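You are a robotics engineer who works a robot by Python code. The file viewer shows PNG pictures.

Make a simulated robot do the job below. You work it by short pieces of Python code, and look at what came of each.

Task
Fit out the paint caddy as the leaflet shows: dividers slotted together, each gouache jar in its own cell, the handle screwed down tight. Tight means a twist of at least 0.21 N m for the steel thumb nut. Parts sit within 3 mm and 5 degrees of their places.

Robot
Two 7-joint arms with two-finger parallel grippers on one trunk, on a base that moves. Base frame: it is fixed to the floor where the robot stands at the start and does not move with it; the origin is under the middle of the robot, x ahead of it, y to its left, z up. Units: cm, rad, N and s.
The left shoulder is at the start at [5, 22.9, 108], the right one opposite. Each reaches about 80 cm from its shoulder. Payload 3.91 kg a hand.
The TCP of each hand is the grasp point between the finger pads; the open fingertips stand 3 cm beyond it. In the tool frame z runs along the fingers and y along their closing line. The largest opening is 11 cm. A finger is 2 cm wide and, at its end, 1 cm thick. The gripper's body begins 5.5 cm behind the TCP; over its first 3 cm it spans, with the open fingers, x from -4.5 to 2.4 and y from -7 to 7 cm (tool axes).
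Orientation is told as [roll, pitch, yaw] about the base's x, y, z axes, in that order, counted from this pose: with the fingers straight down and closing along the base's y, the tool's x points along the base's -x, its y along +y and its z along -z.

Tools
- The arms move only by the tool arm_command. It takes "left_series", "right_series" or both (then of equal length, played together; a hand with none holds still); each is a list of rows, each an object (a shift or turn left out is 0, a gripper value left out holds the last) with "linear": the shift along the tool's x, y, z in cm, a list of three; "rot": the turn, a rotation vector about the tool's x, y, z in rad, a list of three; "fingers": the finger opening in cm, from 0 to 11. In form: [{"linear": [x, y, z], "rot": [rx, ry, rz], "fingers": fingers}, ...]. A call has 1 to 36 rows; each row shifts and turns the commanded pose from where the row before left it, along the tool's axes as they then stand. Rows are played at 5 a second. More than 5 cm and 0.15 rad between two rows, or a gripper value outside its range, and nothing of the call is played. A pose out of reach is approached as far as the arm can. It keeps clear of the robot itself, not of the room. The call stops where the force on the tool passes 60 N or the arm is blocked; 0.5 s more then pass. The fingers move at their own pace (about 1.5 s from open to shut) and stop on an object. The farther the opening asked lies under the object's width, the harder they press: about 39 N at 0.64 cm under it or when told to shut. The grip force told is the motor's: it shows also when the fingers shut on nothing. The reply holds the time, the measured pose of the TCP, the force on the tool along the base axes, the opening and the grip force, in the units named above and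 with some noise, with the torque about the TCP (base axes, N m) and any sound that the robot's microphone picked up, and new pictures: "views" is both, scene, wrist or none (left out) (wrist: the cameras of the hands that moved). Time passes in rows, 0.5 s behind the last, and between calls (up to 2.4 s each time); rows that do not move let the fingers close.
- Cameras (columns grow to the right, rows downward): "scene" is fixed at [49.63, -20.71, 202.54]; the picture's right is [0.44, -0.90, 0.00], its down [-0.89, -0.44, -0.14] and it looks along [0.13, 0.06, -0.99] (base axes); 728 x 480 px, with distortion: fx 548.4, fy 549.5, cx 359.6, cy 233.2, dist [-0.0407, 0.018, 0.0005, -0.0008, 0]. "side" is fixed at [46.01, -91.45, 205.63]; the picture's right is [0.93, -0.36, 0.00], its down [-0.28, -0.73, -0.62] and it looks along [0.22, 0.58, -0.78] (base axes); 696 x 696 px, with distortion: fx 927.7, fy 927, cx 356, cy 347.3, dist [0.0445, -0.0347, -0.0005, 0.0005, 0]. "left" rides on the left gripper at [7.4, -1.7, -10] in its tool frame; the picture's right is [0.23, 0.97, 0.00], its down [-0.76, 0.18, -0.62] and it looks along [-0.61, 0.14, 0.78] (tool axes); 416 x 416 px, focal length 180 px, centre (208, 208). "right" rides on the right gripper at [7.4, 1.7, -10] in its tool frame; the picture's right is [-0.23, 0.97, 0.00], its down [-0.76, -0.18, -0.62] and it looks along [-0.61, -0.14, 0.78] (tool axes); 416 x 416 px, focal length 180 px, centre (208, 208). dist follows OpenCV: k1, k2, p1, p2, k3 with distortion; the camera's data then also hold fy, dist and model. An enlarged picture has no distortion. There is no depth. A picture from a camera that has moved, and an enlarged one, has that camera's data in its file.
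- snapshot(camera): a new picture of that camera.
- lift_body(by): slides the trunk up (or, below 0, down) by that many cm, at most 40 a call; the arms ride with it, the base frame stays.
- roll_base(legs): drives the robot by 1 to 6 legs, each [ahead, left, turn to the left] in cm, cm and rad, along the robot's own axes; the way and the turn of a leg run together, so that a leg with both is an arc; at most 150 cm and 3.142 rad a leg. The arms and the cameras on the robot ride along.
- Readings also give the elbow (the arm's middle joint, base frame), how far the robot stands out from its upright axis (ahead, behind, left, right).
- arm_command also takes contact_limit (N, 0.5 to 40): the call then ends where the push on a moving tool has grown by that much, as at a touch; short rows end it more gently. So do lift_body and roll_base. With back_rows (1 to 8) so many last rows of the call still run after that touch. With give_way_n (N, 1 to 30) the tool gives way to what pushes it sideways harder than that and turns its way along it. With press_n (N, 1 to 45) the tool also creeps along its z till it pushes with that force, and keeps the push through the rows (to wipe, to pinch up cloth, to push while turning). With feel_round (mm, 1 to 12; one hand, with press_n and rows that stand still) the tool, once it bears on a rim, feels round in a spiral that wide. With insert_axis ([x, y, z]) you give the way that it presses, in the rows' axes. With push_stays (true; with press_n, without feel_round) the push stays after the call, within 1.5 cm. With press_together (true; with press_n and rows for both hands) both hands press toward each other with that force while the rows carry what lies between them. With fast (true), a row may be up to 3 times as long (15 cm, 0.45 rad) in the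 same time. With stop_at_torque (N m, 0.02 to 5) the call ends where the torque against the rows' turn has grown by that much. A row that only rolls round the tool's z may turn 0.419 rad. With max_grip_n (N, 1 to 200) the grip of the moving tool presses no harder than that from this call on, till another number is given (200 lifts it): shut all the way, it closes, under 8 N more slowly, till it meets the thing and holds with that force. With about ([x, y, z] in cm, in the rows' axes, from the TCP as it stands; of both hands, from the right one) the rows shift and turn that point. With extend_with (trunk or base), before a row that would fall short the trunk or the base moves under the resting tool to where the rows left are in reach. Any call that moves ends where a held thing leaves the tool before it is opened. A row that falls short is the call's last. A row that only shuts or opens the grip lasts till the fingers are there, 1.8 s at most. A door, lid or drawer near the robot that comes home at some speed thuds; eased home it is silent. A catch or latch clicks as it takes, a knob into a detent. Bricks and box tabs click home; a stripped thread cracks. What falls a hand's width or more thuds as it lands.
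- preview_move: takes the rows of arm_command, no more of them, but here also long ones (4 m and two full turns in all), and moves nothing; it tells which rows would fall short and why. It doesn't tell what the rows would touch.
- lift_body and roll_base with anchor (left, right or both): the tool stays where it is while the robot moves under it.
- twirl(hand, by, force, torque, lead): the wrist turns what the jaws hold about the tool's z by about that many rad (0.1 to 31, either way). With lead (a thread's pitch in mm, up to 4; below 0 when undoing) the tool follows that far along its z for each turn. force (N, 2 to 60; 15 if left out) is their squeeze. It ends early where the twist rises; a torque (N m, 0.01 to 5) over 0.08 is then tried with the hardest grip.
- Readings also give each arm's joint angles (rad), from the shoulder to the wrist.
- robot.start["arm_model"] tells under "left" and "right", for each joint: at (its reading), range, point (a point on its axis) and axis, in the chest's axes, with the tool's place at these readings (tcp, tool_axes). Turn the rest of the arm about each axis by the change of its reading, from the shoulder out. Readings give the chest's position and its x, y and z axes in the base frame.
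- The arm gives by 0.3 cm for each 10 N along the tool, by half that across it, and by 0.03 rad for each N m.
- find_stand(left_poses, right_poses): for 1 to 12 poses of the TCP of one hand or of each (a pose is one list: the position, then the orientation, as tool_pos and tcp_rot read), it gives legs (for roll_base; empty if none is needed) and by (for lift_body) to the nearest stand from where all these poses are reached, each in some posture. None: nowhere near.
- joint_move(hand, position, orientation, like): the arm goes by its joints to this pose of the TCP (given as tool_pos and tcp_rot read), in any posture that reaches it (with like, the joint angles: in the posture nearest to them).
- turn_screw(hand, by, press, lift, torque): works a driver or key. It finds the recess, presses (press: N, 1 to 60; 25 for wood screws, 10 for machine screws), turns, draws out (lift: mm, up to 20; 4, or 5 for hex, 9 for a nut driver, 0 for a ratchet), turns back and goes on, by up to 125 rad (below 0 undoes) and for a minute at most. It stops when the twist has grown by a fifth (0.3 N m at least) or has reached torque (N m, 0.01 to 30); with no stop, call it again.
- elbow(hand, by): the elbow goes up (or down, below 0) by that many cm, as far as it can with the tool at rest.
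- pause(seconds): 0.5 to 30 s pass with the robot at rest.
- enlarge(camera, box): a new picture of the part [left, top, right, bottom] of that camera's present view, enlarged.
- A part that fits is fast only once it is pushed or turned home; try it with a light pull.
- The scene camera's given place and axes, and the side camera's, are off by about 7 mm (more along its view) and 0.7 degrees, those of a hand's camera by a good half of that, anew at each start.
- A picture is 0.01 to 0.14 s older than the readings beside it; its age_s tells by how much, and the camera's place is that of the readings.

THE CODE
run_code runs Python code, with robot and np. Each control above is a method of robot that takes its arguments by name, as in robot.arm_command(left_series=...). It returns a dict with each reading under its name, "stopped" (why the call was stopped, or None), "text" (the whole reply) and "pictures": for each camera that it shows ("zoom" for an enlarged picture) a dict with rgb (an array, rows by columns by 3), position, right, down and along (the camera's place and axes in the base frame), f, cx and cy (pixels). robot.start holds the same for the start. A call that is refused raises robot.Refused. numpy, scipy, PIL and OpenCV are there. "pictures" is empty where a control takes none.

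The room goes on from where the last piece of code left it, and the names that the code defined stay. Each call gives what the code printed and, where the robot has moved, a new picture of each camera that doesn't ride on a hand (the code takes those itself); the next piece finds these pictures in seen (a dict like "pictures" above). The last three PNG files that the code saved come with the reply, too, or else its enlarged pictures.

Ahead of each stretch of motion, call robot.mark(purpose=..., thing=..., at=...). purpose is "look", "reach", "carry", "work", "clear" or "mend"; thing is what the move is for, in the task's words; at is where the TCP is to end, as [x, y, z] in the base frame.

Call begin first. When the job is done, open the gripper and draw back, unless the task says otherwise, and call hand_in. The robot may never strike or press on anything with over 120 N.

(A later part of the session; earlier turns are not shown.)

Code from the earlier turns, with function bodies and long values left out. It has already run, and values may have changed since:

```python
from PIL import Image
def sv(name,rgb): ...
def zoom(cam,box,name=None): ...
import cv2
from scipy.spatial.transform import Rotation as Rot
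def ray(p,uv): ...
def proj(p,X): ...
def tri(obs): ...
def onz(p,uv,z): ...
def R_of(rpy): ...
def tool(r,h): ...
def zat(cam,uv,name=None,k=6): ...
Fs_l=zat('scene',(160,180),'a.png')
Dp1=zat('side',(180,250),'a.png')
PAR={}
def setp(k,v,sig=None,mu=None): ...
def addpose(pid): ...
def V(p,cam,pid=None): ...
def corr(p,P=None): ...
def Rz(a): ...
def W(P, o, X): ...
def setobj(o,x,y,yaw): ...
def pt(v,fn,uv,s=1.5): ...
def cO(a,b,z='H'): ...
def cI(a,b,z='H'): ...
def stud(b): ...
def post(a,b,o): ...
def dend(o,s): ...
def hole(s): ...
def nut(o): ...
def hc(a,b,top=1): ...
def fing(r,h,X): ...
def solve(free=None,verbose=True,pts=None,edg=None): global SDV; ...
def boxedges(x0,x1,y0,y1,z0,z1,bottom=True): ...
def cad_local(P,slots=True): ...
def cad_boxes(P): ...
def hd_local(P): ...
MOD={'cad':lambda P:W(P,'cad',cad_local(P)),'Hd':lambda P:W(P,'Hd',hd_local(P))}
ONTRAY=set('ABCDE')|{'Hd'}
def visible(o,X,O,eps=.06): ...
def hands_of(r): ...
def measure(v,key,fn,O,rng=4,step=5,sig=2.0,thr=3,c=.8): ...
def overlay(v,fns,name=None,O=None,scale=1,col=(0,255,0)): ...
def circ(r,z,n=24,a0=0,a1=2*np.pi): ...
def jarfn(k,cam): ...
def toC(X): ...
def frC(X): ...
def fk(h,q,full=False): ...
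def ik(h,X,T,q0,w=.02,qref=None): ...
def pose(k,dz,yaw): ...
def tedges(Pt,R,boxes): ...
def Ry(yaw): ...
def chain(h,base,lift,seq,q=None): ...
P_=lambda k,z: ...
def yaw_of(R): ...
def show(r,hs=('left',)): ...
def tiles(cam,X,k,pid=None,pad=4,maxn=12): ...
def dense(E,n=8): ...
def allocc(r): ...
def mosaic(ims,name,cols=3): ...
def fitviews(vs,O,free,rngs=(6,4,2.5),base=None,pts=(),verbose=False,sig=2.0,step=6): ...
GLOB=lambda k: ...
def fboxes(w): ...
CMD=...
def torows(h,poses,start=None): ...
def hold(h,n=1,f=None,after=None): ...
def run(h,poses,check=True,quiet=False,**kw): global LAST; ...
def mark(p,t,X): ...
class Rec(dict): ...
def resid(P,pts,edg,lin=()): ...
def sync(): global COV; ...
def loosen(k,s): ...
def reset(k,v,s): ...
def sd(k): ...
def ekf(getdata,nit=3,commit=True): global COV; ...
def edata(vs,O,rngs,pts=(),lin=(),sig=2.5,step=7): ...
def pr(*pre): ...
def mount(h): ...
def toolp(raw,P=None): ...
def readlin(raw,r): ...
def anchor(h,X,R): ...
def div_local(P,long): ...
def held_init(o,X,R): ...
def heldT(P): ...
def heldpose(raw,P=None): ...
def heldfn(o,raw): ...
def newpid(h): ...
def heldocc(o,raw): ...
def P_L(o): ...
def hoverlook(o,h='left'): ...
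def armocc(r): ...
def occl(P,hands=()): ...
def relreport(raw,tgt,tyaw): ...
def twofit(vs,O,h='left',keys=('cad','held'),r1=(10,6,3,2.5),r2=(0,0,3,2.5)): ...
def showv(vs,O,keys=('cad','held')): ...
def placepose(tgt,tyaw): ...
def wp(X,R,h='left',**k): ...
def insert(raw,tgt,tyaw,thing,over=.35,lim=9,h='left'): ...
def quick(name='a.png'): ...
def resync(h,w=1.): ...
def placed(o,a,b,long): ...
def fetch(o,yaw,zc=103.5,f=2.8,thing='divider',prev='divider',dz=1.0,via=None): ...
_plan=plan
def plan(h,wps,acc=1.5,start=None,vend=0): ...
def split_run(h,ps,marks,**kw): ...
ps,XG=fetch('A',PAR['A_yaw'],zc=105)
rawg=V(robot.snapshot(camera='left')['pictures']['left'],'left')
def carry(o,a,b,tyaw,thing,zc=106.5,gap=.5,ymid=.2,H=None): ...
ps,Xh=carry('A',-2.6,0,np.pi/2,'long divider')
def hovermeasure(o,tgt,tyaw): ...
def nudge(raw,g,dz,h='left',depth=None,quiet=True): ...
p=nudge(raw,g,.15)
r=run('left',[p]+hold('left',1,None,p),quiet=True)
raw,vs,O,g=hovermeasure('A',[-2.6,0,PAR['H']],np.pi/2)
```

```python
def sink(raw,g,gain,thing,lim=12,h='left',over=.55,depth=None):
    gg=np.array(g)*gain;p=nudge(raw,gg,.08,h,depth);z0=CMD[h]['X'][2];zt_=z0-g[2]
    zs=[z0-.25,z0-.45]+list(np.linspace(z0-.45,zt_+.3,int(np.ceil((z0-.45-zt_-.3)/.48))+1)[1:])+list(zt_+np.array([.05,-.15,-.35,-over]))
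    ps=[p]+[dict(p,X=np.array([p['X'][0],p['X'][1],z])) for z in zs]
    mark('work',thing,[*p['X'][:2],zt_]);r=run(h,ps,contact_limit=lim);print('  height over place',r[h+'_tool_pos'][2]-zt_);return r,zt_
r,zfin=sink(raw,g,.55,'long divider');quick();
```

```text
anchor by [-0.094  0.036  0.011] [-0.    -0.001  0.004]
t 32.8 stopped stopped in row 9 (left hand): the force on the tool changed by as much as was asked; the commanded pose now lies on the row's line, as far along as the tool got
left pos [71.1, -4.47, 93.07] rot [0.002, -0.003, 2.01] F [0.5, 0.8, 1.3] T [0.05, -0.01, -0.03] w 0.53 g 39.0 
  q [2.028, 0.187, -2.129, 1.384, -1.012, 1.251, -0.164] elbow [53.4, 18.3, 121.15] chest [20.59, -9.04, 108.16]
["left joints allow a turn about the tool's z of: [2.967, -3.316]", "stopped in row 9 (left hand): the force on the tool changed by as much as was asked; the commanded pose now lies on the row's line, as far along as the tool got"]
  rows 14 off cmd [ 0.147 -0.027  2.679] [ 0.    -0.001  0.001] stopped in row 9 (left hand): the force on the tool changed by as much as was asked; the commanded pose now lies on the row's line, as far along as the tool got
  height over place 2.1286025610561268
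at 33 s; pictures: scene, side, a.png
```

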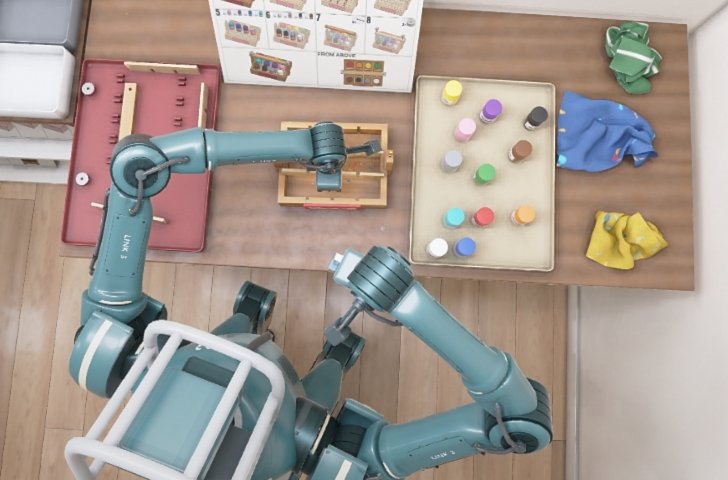

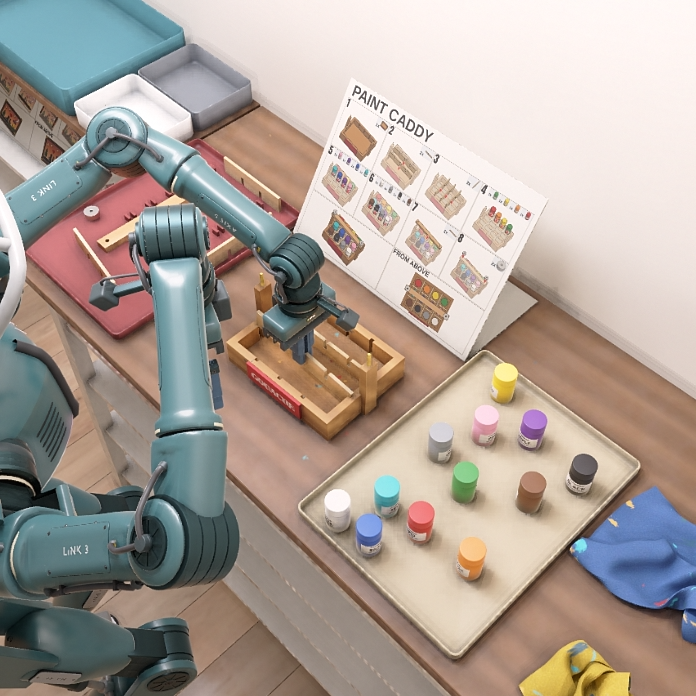

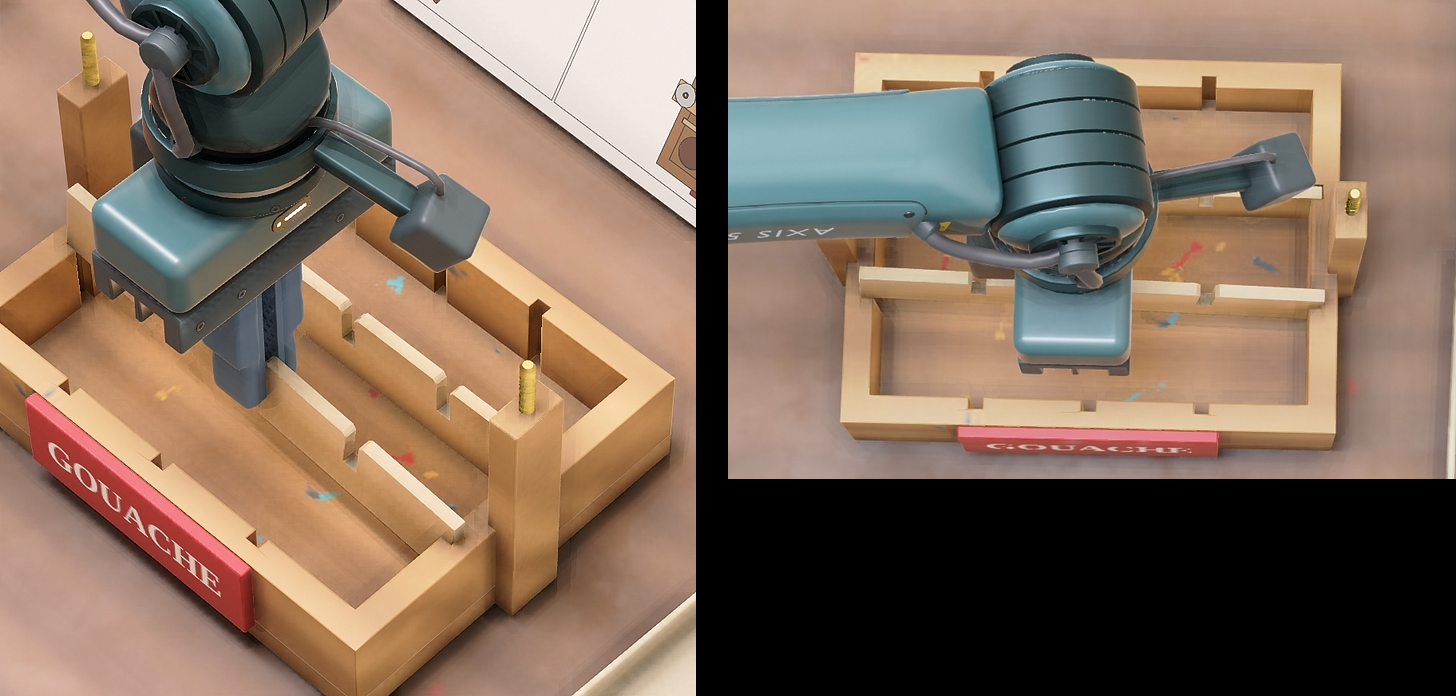

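```python
a=V(zoom('side',[235,295,295,355]),'side');b=V(zoom('side',[325,365,385,425]),'side');c=V(zoom('scene',[268,155,328,195]),'scene');d=V(zoom('scene',[345,155,405,195]),'scene')
mosaic([Image.fromarray(v['rgb']) for v in(a,b)],'a.png');mosaic([Image.fromarray(v['rgb']) for v in(c,d)],'b.png')
e=robot.snapshot(camera='left')['pictures']['left'];sv('c.png',zoom('left',[130,0,350,220])['rgb'])
```

```text
at 33 s; pictures: a.png, b.png, c.png
```

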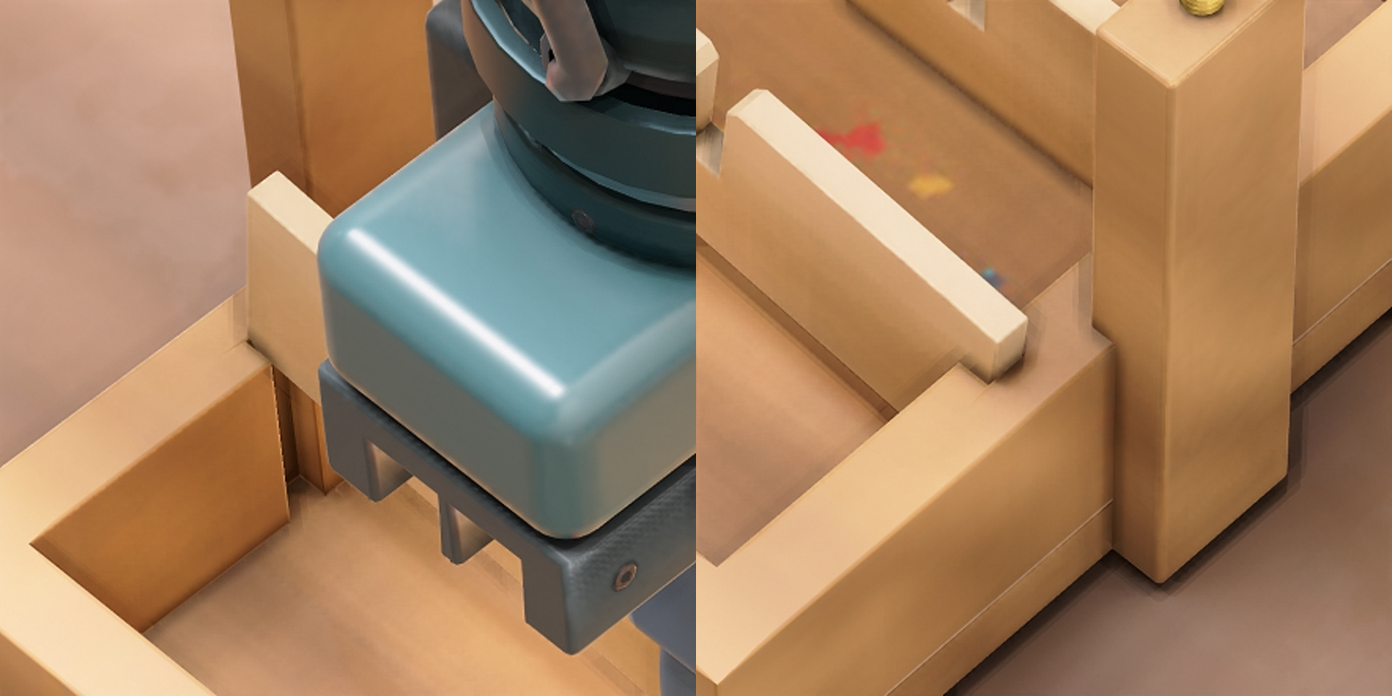

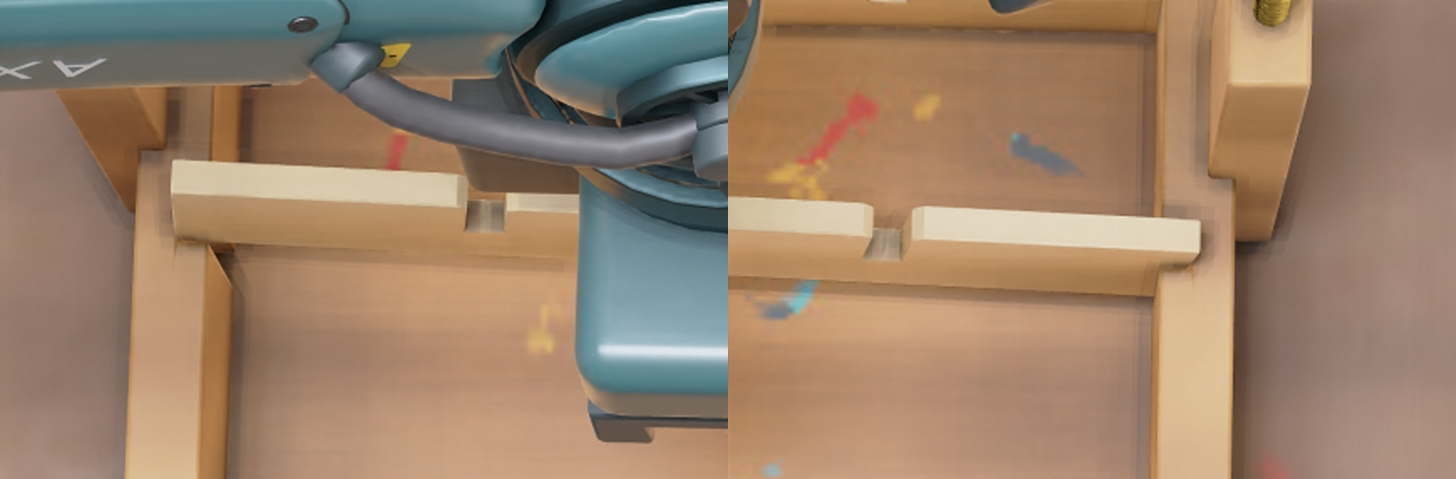

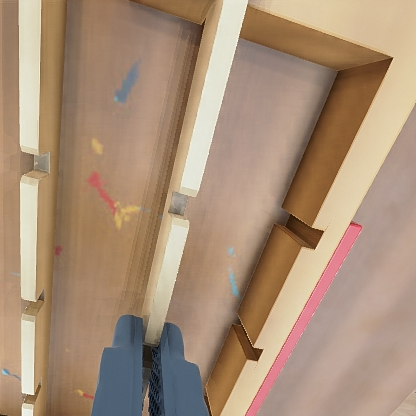

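```python
PAR['h_p']=-.13;PAR['h_x']+=.12;PAR['h_z']+=.04
loosen('h_p',.03);loosen('h_x',.15);loosen('h_z',.15);loosen('h_w',.003);loosen('h_r',.005)
for k in('cad_x','cad_y'): loosen(k,.05)
loosen('cad_yaw',.003)
raw,vs,O=hoverlook('A')
E=twofit(vs,O,r1=(14,9,6,3,2.5),r2=(0,9,6,3,2.5))
pr('h_','cad','zt');g=relreport(raw,[-2.6,0,PAR['H']],np.pi/2)
def corners(raw,o):
    c,R=heldpose(raw);L=P_L(o)
    for s in(-1,1): print('  end',s,'top',toC(c+R@[s*L,0,0]),'bottom',toC(c+R@[s*L,0,-PAR['dh']]))
corners(raw,'A')
mosaic([overlay(v,[MOD[k] for k in('cad','held')],None,O) for v in vs['left'][:6]],'a.png');overlay(vs['scene'][0],[MOD['cad'],MOD['held']],'b.png',None,1.6)
mosaic([overlay(v,[MOD['held']]) for v in(a,b)],'c.png')
```

```text
fit n=6 rms=0.45 prior chi2=0.7
  fit n=1849 rms=0.18 prior chi2=2.9
cad_x=73.429(0.028) cad_y=-3.599(0.038) cad_yaw=0.433(0.001) zt=85.022(0.093) ztray=85.363(0.100) h_x=0.430(0.040) h_z=1.045(0.085) h_y=0.005(0.011) h_p=-0.113(0.003) h_w=0.005(0.001) h_r=0.002(0.006)
  held vs place [ 0.0307 -0.2245  2.1856  0.1165 -0.0003  0.0002] sd [0.0093 0.0146 0.0471 0.0029 0.0061 0.0009]
  end -1 top [ -2.567 -10.742   5.815] bottom [ -2.566 -10.329   2.294]
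  end 1 top [-2.572 10.293  8.277] bottom [-2.571 10.705  4.756]
at 33 s; pictures: a.png, b.png, c.png
```

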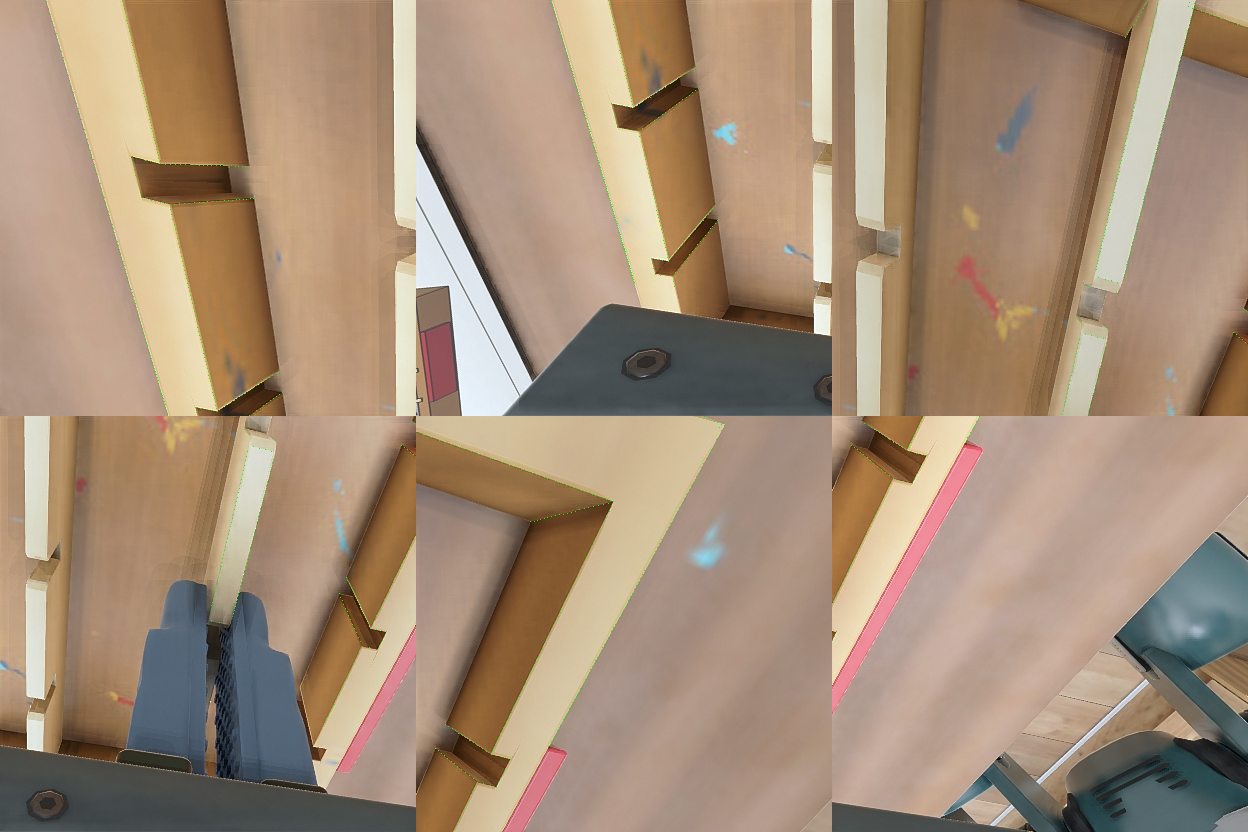

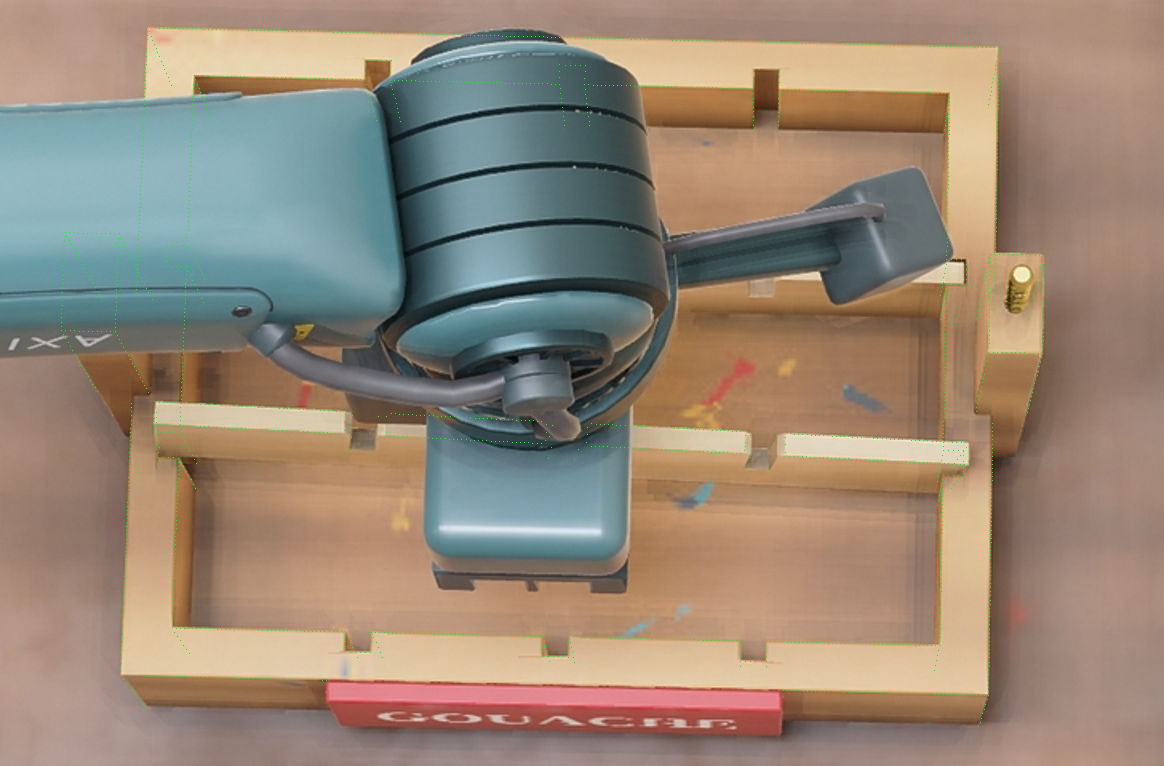

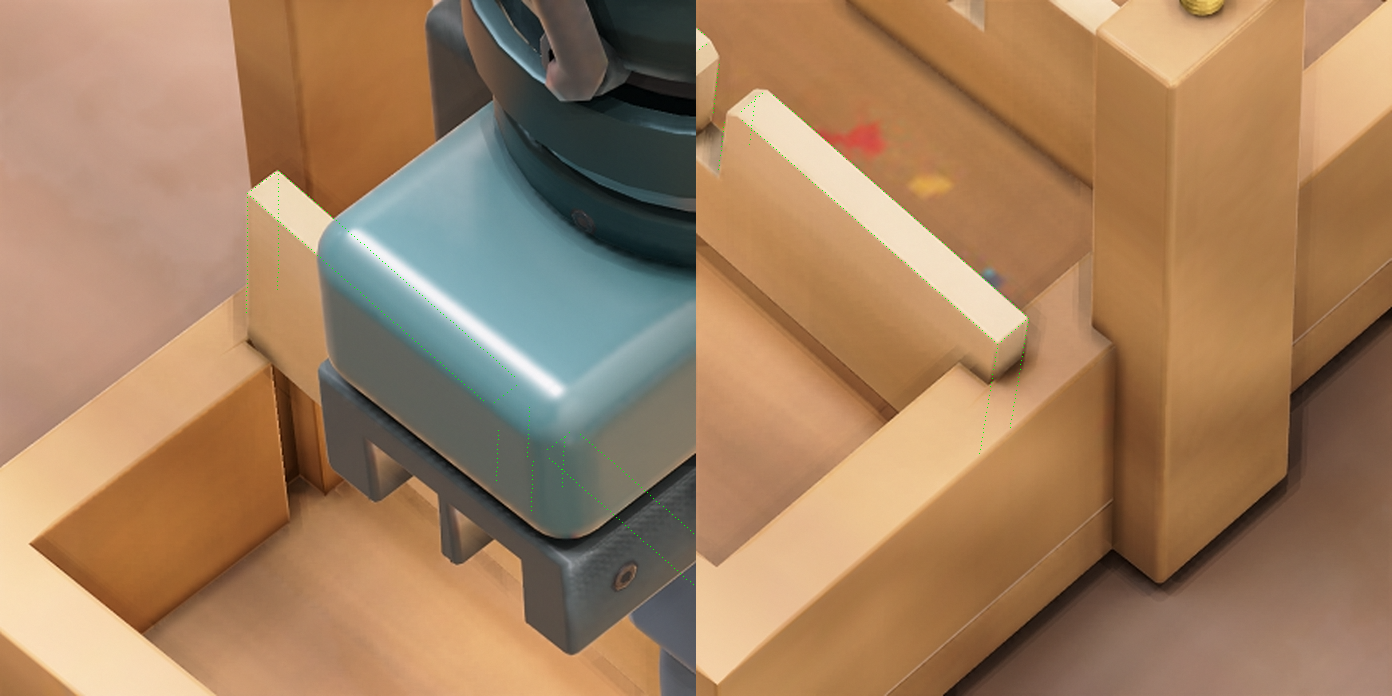

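```python
anchor('left',*toolp(raw));c0=CMD['left'];ch,Rh=heldT(PAR);Rc=Rz(PAR['cad_yaw']);ps=[]
for th,bb,zz in[(.105,10.675,4.80),(.08,10.625,4.80),(.055,10.595,4.78),(.035,10.585,4.74),(.025,10.58,4.68)]:
    Rd=Rc@Rot.from_rotvec([th,0,0]).as_matrix()@Rz(np.pi/2);ctop=frC([-2.585,bb,zz])-Rd@np.array([PAR['dL'],0,-PAR['dh']]);Rt=Rd@Rh.T
    ps.append(dict(c0,X=ctop-Rt@ch,R=Rt));print(toC(ps[-1]['X']))
print(toC(c0['X']))
mark('mend','long divider',ps[-1]['X'])
r=run('left',ps+hold('left',1,None,ps[-1]),contact_limit=8)
loosen('h_p',.01);loosen('h_x',.02);loosen('h_w',.003)
raw,vs,O,g=hovermeasure('A',[-2.6,0,PAR['H']],np.pi/2);corners(raw,'A')
```

```text
anchor by [ 0.063 -0.05   2.723] [ 0.    -0.002  0.   ]
[-2.58   0.211  8.257]
[-2.58   0.251  8.518]
[-2.58   0.317  8.756]
[-2.58   0.389  8.92 ]
[-2.58   0.426  8.962]
[-2.565  0.202  8.092]
t 34.1 stopped None
left pos [70.9, -4.24, 94.21] rot [0.006, 0.088, 2.009] F [-0.3, -0.4, -0.9] T [-0.02, -0.01, -0.02] w 0.53 g 39.6 
  q [2.047, 0.262, -2.107, 1.457, -1.025, 1.18, -0.161] elbow [52.9, 20.32, 121.3] chest [20.59, -9.02, 108.17]
["left joints allow a turn about the tool's z of: [2.967, -3.491]"]
  rows 6 off cmd [-0.008  0.056  0.226] [-0.001  0.004 -0.   ] None
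  fit n=6 rms=0.70 prior chi2=1.9
  fit n=1880 rms=0.18 prior chi2=2.6
cad_x=73.420(0.027) cad_y=-3.596(0.037) cad_yaw=0.433(0.001) zt=85.010(0.093) ztray=85.349(0.100) h_x=0.430(0.039) h_z=1.056(0.082) h_y=0.006(0.011) h_p=-0.114(0.003) h_w=0.005(0.001) h_r=0.003(0.006)
  held vs place [ 0.0187  0.0158  3.2109  0.0249  0.0037 -0.0011] sd [0.0091 0.0127 0.0455 0.0029 0.0057 0.0008]
  bottom off 0.005560854222902348 0.10413095087617215
  end -1 top [ -2.593 -10.57    7.808] bottom [ -2.606 -10.481   4.263]
  end 1 top [-2.57  10.601  8.335] bottom [-2.583 10.69   4.79 ]
at 34 s; pictures: scene, side, a.png, b.png
```

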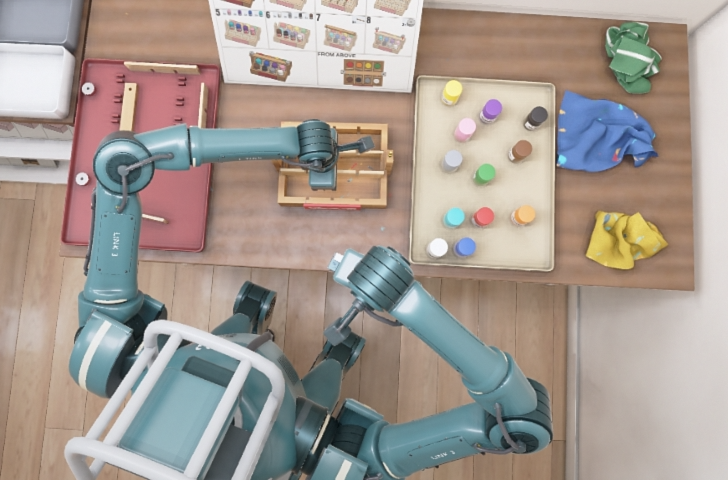

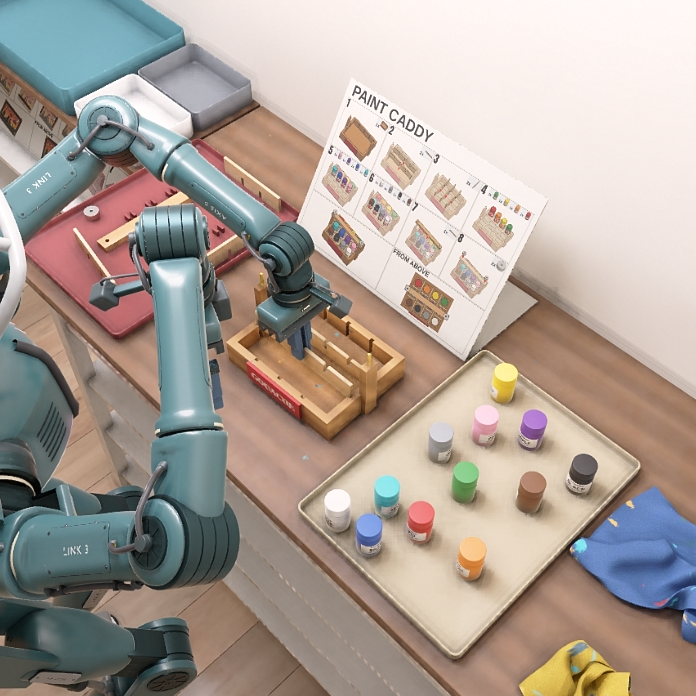

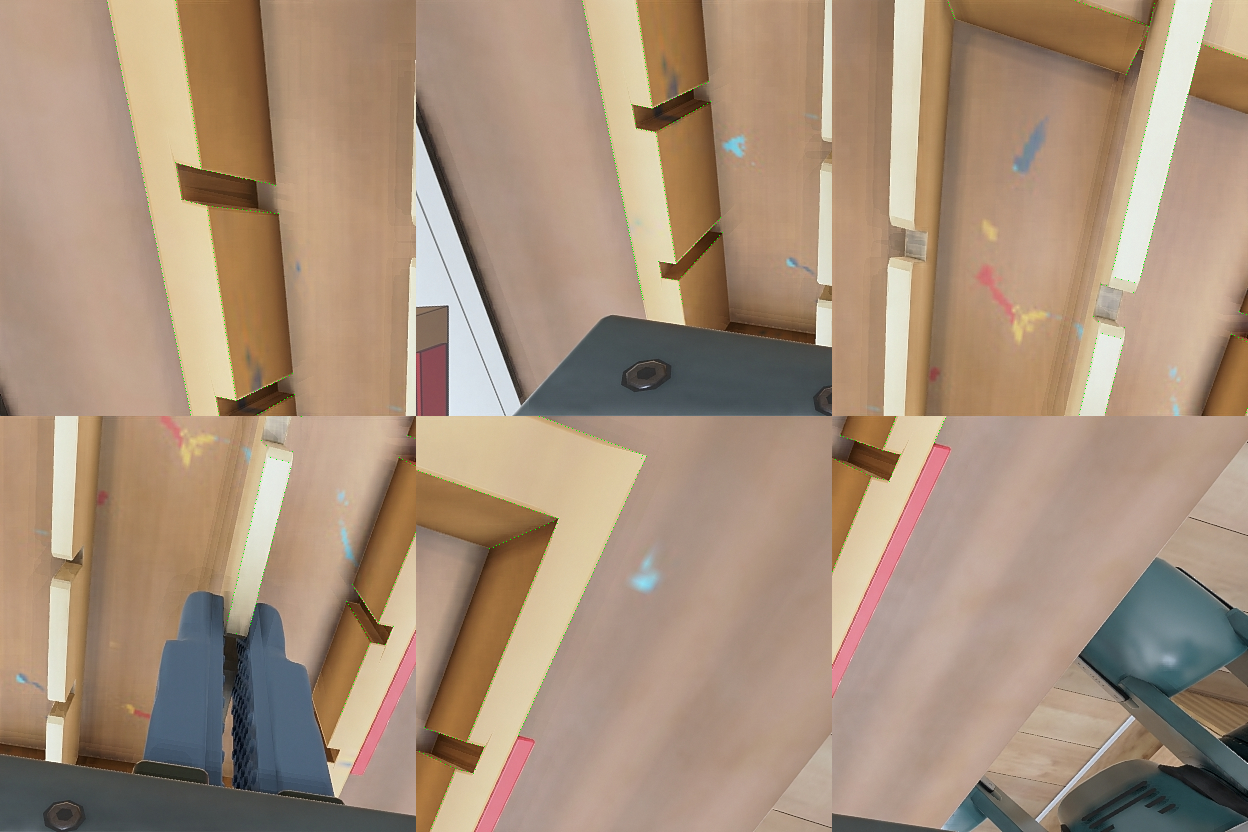

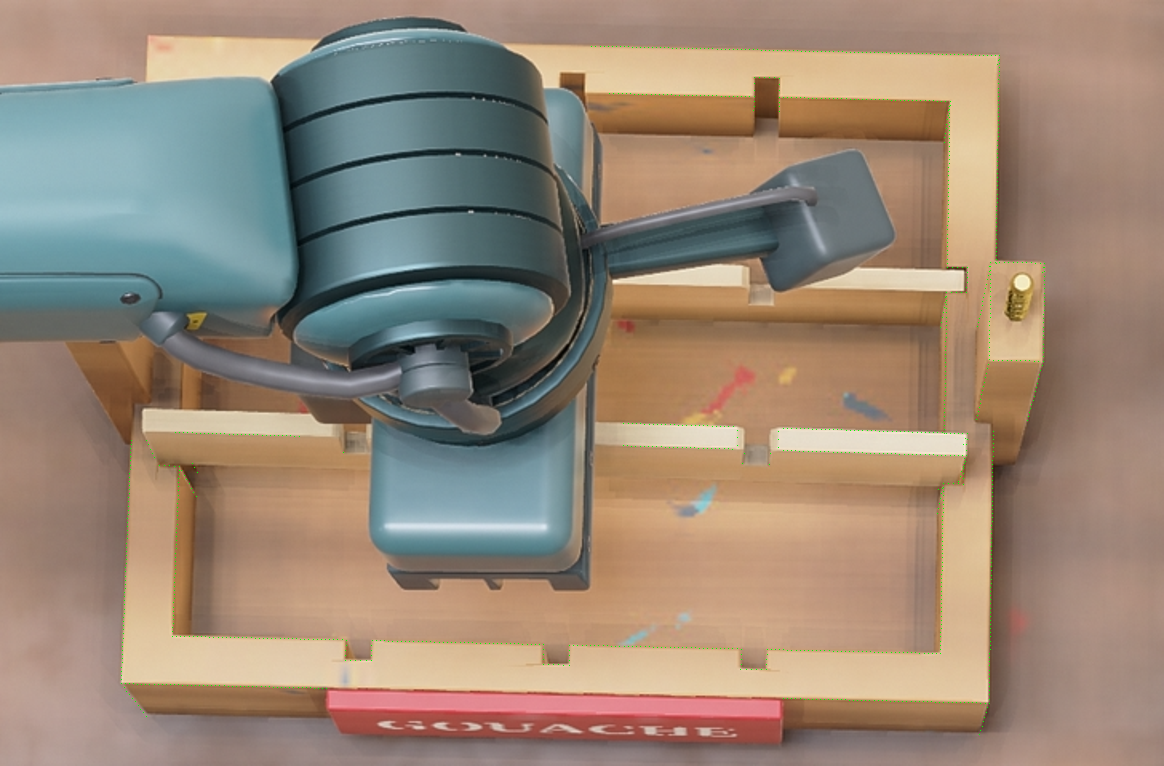

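```python
anchor('left',*toolp(raw));c0=CMD['left'];ch,Rh=heldT(PAR);Rc=Rz(PAR['cad_yaw']);ps=[]
for th,bb,zz in[(.025,10.62,4.80),(.025,10.56,4.80),(.022,10.56,4.72),(.012,10.56,4.45),(.003,10.565,4.15),(0,10.575,3.8)]:
    Rd=Rc@Rot.from_rotvec([th,0,0]).as_matrix()@Rz(np.pi/2);ctop=frC([-2.592,bb,zz])-Rd@np.array([PAR['dL'],0,-PAR['dh']]);Rt=Rd@Rh.T
    ps.append(dict(c0,X=ctop-Rt@ch,R=Rt))
r=run('left',ps,contact_limit=6)
loosen('h_p',.02);loosen('h_x',.03);loosen('h_w',.003)
raw,vs,O,g=hovermeasure('A',[-2.6,0,PAR['H']],np.pi/2);corners(raw,'A');quick('a.png');
```

```text
anchor by [-0.047  0.109  0.111] [-0.002  0.004 -0.001]
t 35.9 stopped None
left pos [70.9, -4.32, 93.39] rot [-0.003, 0.115, 2.009] F [0.1, 0.0, -0.6] T [-0.01, 0.02, 0.01] w 0.53 g 39.2 
  q [2.039, 0.276, -2.114, 1.489, -1.049, 1.131, -0.141] elbow [52.86, 20.74, 121.06] chest [20.59, -9.03, 108.18]
["left joints allow a turn about the tool's z of: [2.967, -3.316]"]
  rows 6 off cmd [ 0.051 -0.123  0.034] [ 0.001 -0.006  0.001] None
  fit n=6 rms=0.89 prior chi2=2.8
  fit n=1849 rms=0.18 prior chi2=2.4
cad_x=73.415(0.026) cad_y=-3.599(0.036) cad_yaw=0.432(0.001) zt=85.011(0.092) ztray=85.348(0.099) h_x=0.426(0.039) h_z=1.055(0.081) h_y=0.005(0.011) h_p=-0.113(0.003) h_w=0.006(0.001) h_r=0.004(0.005)
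  held vs place [-0.0506 -0.0364  2.3904 -0.0018 -0.0083  0.    ] sd [0.0088 0.0132 0.0445 0.003  0.0054 0.0008]
  bottom off -0.021143394373060384 -0.04292196950389384
  end -1 top [ -2.65  -10.625   7.269] bottom [ -2.621 -10.631   3.723]
  end 1 top [-2.651 10.552  7.23 ] bottom [-2.621 10.546  3.684]
at 36 s; pictures: scene, side, b.png, a.png
```

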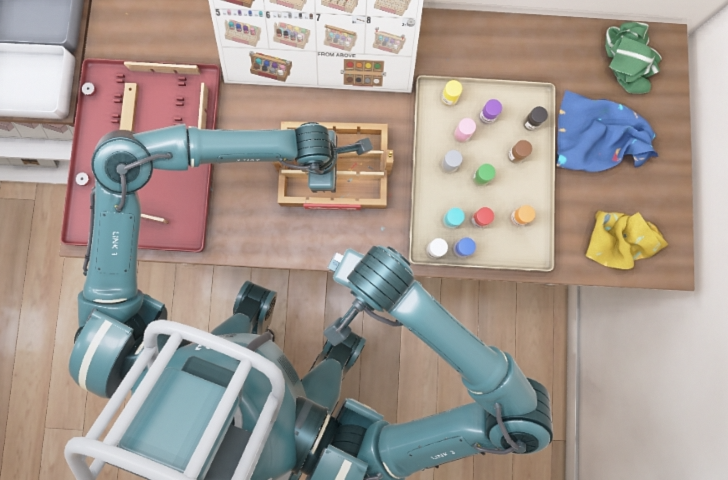

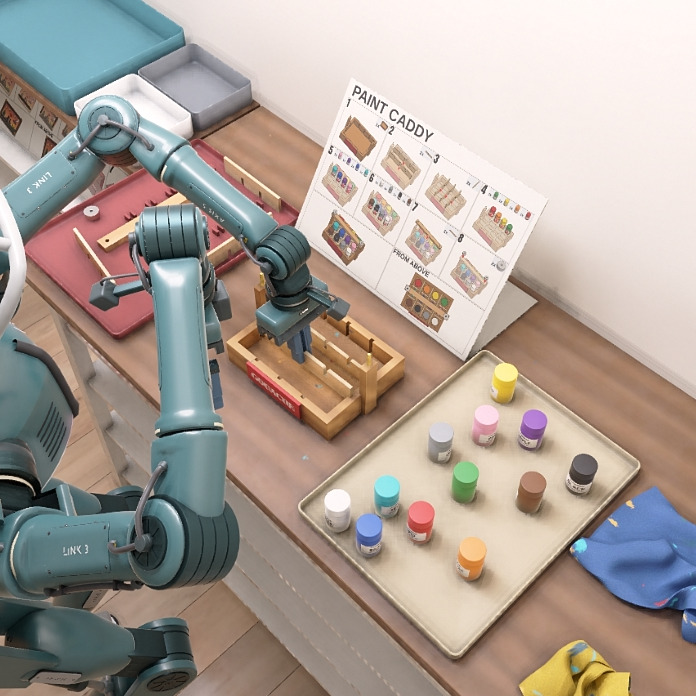

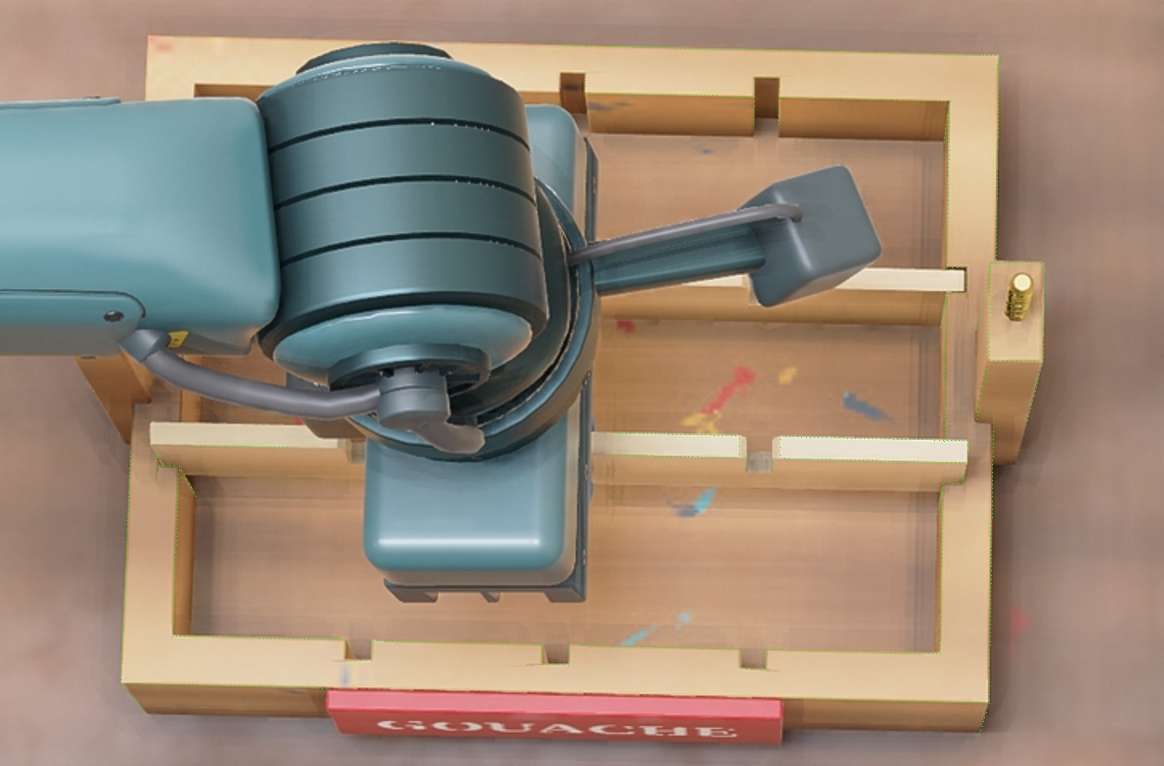

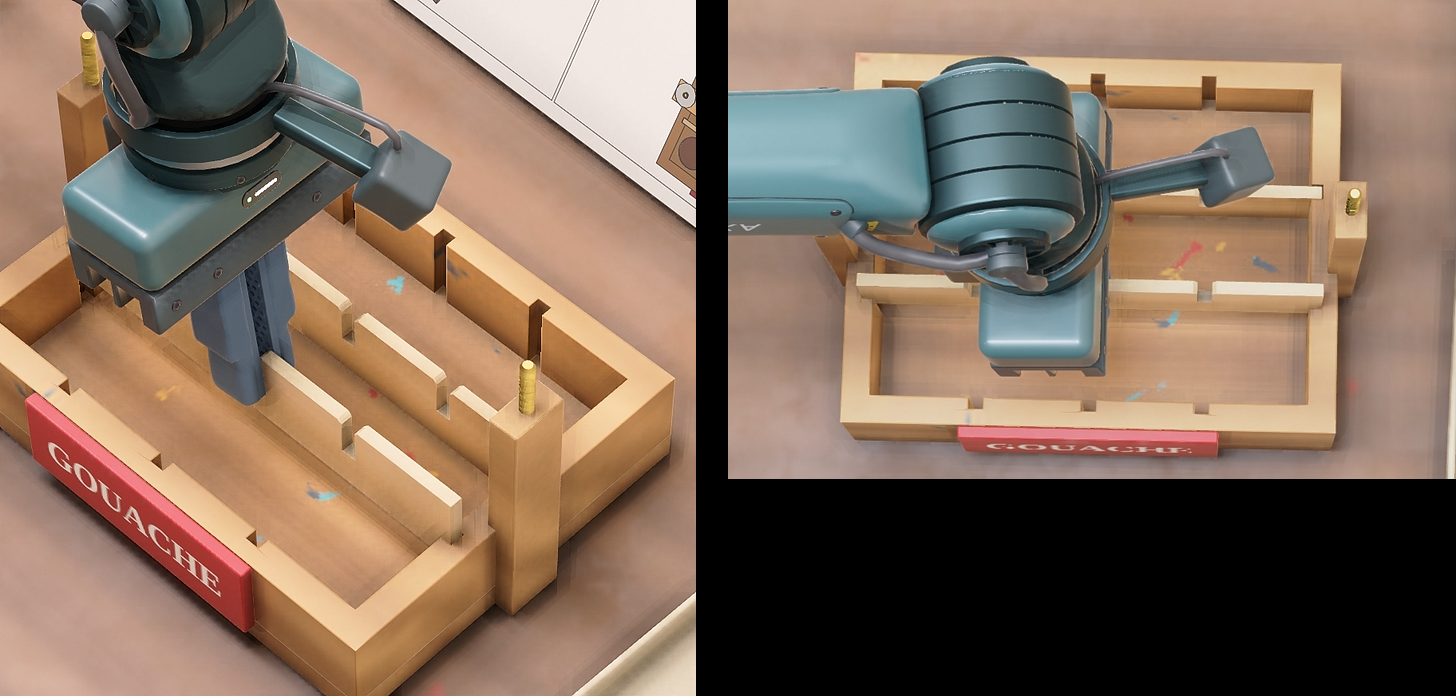

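```python
g2=g.copy();g2[4]=0;g2[3]=0
r,zfin=sink(raw,g2,.6,'long divider');quick();
```

```text
anchor by [-0.055 -0.053 -0.097] [ 0.002 -0.007 -0.   ]
t 38.4 stopped None
left pos [70.89, -4.22, 90.86] rot [-0.005, 0.114, 2.009] F [-1.0, 2.0, 9.9] T [0.09, 0.15, 0.01] w 0.53 g 39.1 
  q [1.997, 0.269, -2.133, 1.492, -1.084, 1.089, -0.127] elbow [53.3, 20.57, 119.55] chest [20.34, -8.99, 108.14]
["left joints allow a turn about the tool's z of: [2.967, -3.316]"]
  rows 11 off cmd [ 0.077 -0.003  0.541] [ 0.001 -0.     0.001] None
  height over place -0.009130407310664168
at 38 s; pictures: scene, side, a.png
```

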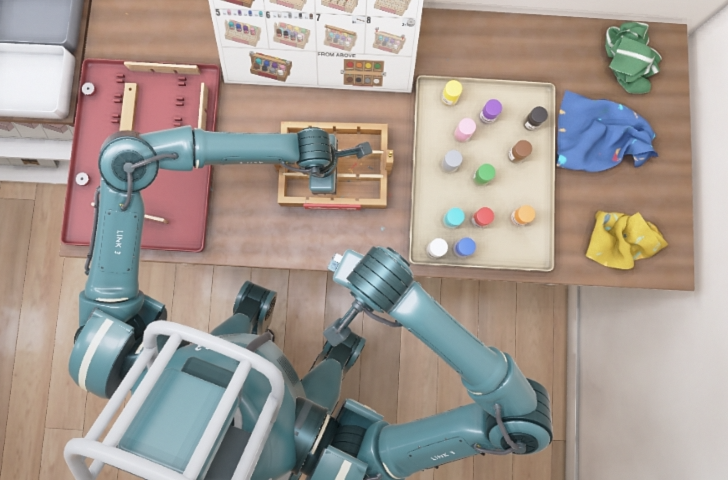

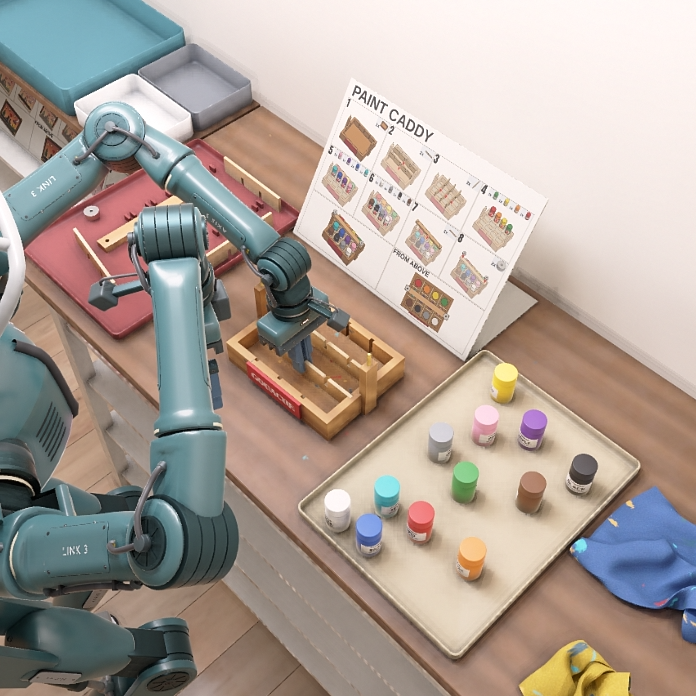

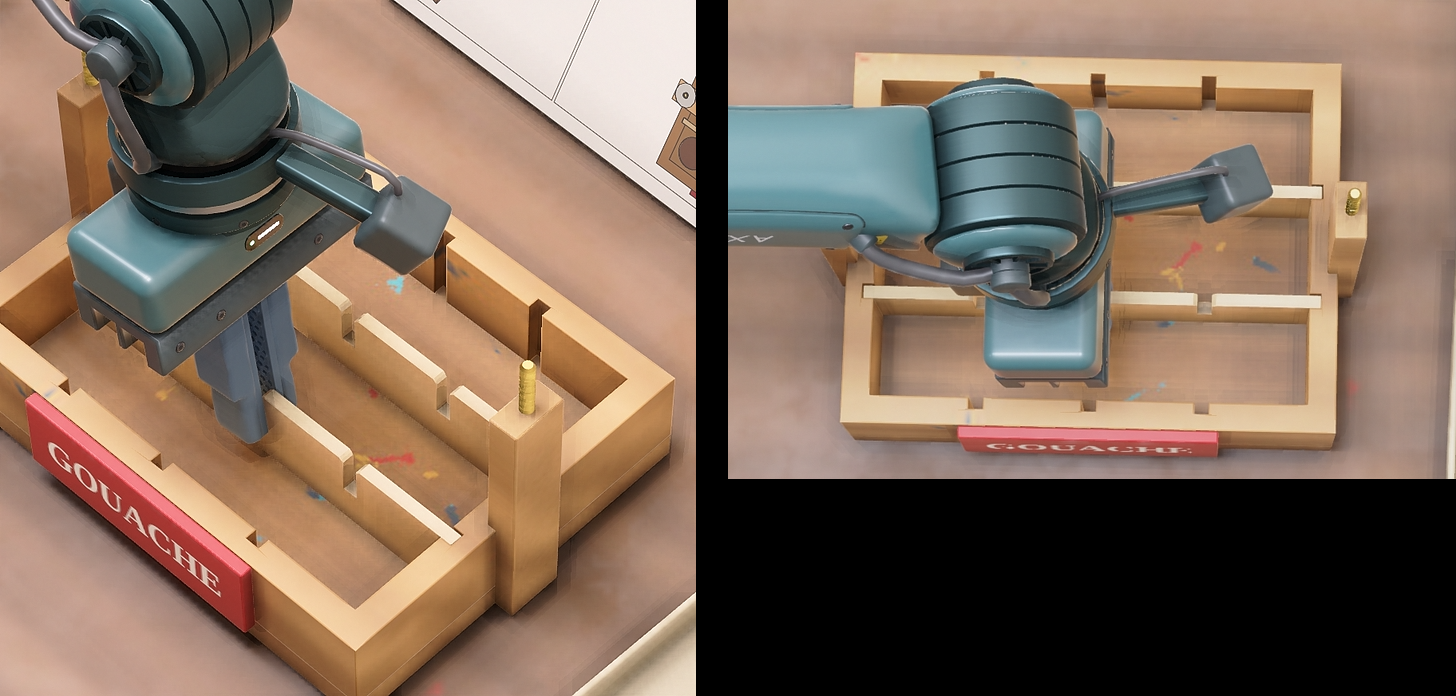

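```python
def lineint(v1,a,b,v2,pts):
    o,d1=ray(corr(v1),a);_,d2=ray(corr(v1),b);n=np.cross(d1,d2)
    for uv in pts:
        o2,d=ray(corr(v2),uv);print(toC(o2+d*((o-o2)@n)/(d@n)))
lineint(Fs_l,(687,5),(646,470),Dp1,[(690,398),(235,690)])
print(toC(W(PAR,'C',[0,0,0])),toC(W(PAR,'D',[0,0,0])))
overlay(Dp1,[np.array([[frC([0,27,z]),frC([17,27.4,z])] for z in(0,1,2)])],'a.png');
```

```text
[ 6.767 26.519  1.684]
[-10.005  26.902   2.084]
[ 9.549 29.124  0.337] [21.524 38.7    0.337]
at 38 s; pictures: a.png
```

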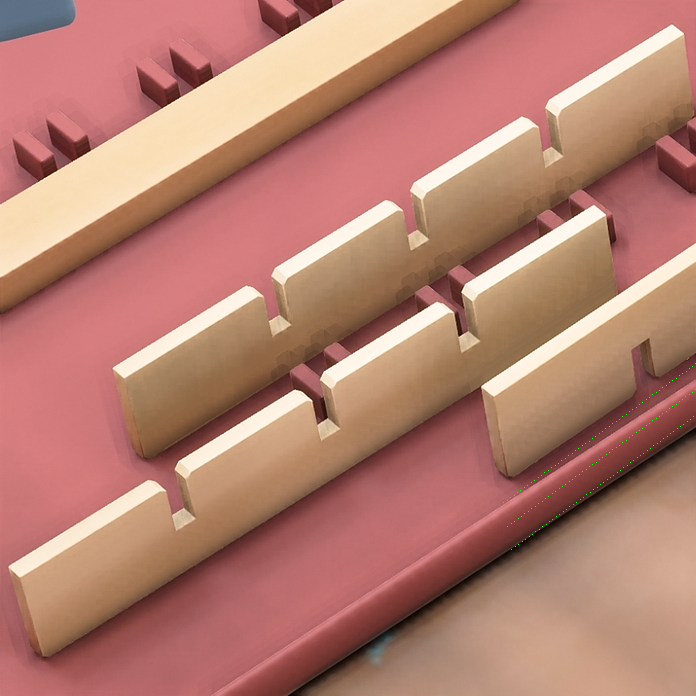

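```python
placed('A',-2.6,0,True)
def fetch(o,yaw,zc=105,f=2.0,dz=1.0,unload=0,z2=None):
    c=CMD['left'];X0=c['X']+[0,0,unload];XG=W(PAR,o,[0,0,(PAR['dh'] if o!='Hd' else PAR['hh'])+dz])
    ps=[dict(c,X=X0)] if unload else [];ps+=[dict(c,X=X0,f=f)];n=len(ps)
    ps+=plan('left',[dict(X=X0+[0,0,3],v=3,r=1),dict(X=[X0[0],X0[1],zc],r=5,tilt=(0,0)),dict(X=[XG[0],XG[1],z2 or zc-3],yaw=yaw,r=6),dict(X=XG+[0,0,3],v=3.5,r=1),dict(X=XG,v=1.5)],start=ps[-1])
    ps+=hold('left',1,None,ps[-1]);ps+=hold('left',1,0.,ps[-1])
    return ps,XG,n
CMD['left']['X']=CMD['left']['X']+[0,0,.1]
ps,XG,n=fetch('C',PAR['C_yaw'],unload=.35)
r=split_run('left',ps,[(0,n,('clear','long divider',ps[0]['X'])),(n,None,('reach','short divider',XG))],quiet=True);show(r)
rawg=V(robot.snapshot(camera='left')['pictures']['left'],'left');sv('a.png',cv2.resize(rawg['rgb'],(832,832)));quick('b.png');
```

```text
rows 2 off cmd [-0.183 -0.083 -0.139] [ 0.001 -0.     0.001] None
  rows 24 off cmd [ 0.139 -0.076  0.006] [-0.003  0.002 -0.001] None
t 44.3 stopped None
left pos [70.02, 26.77, 89.9] rot [-0.002, 0.003, 0.422] F [-0.1, 0.6, -0.1] T [0.03, -0.01, 0.03] w 0.49 g 38.8 
  q [1.96, 0.979, -2.101, 1.543, -1.346, 1.379, -2.241] elbow [42.98, 38.58, 113.93] chest [20.5, -9.12, 107.89]
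["left joints allow a turn about the tool's z of: [0.698, -5.236]"]
at 44 s; pictures: scene, side, a.png, b.png
```

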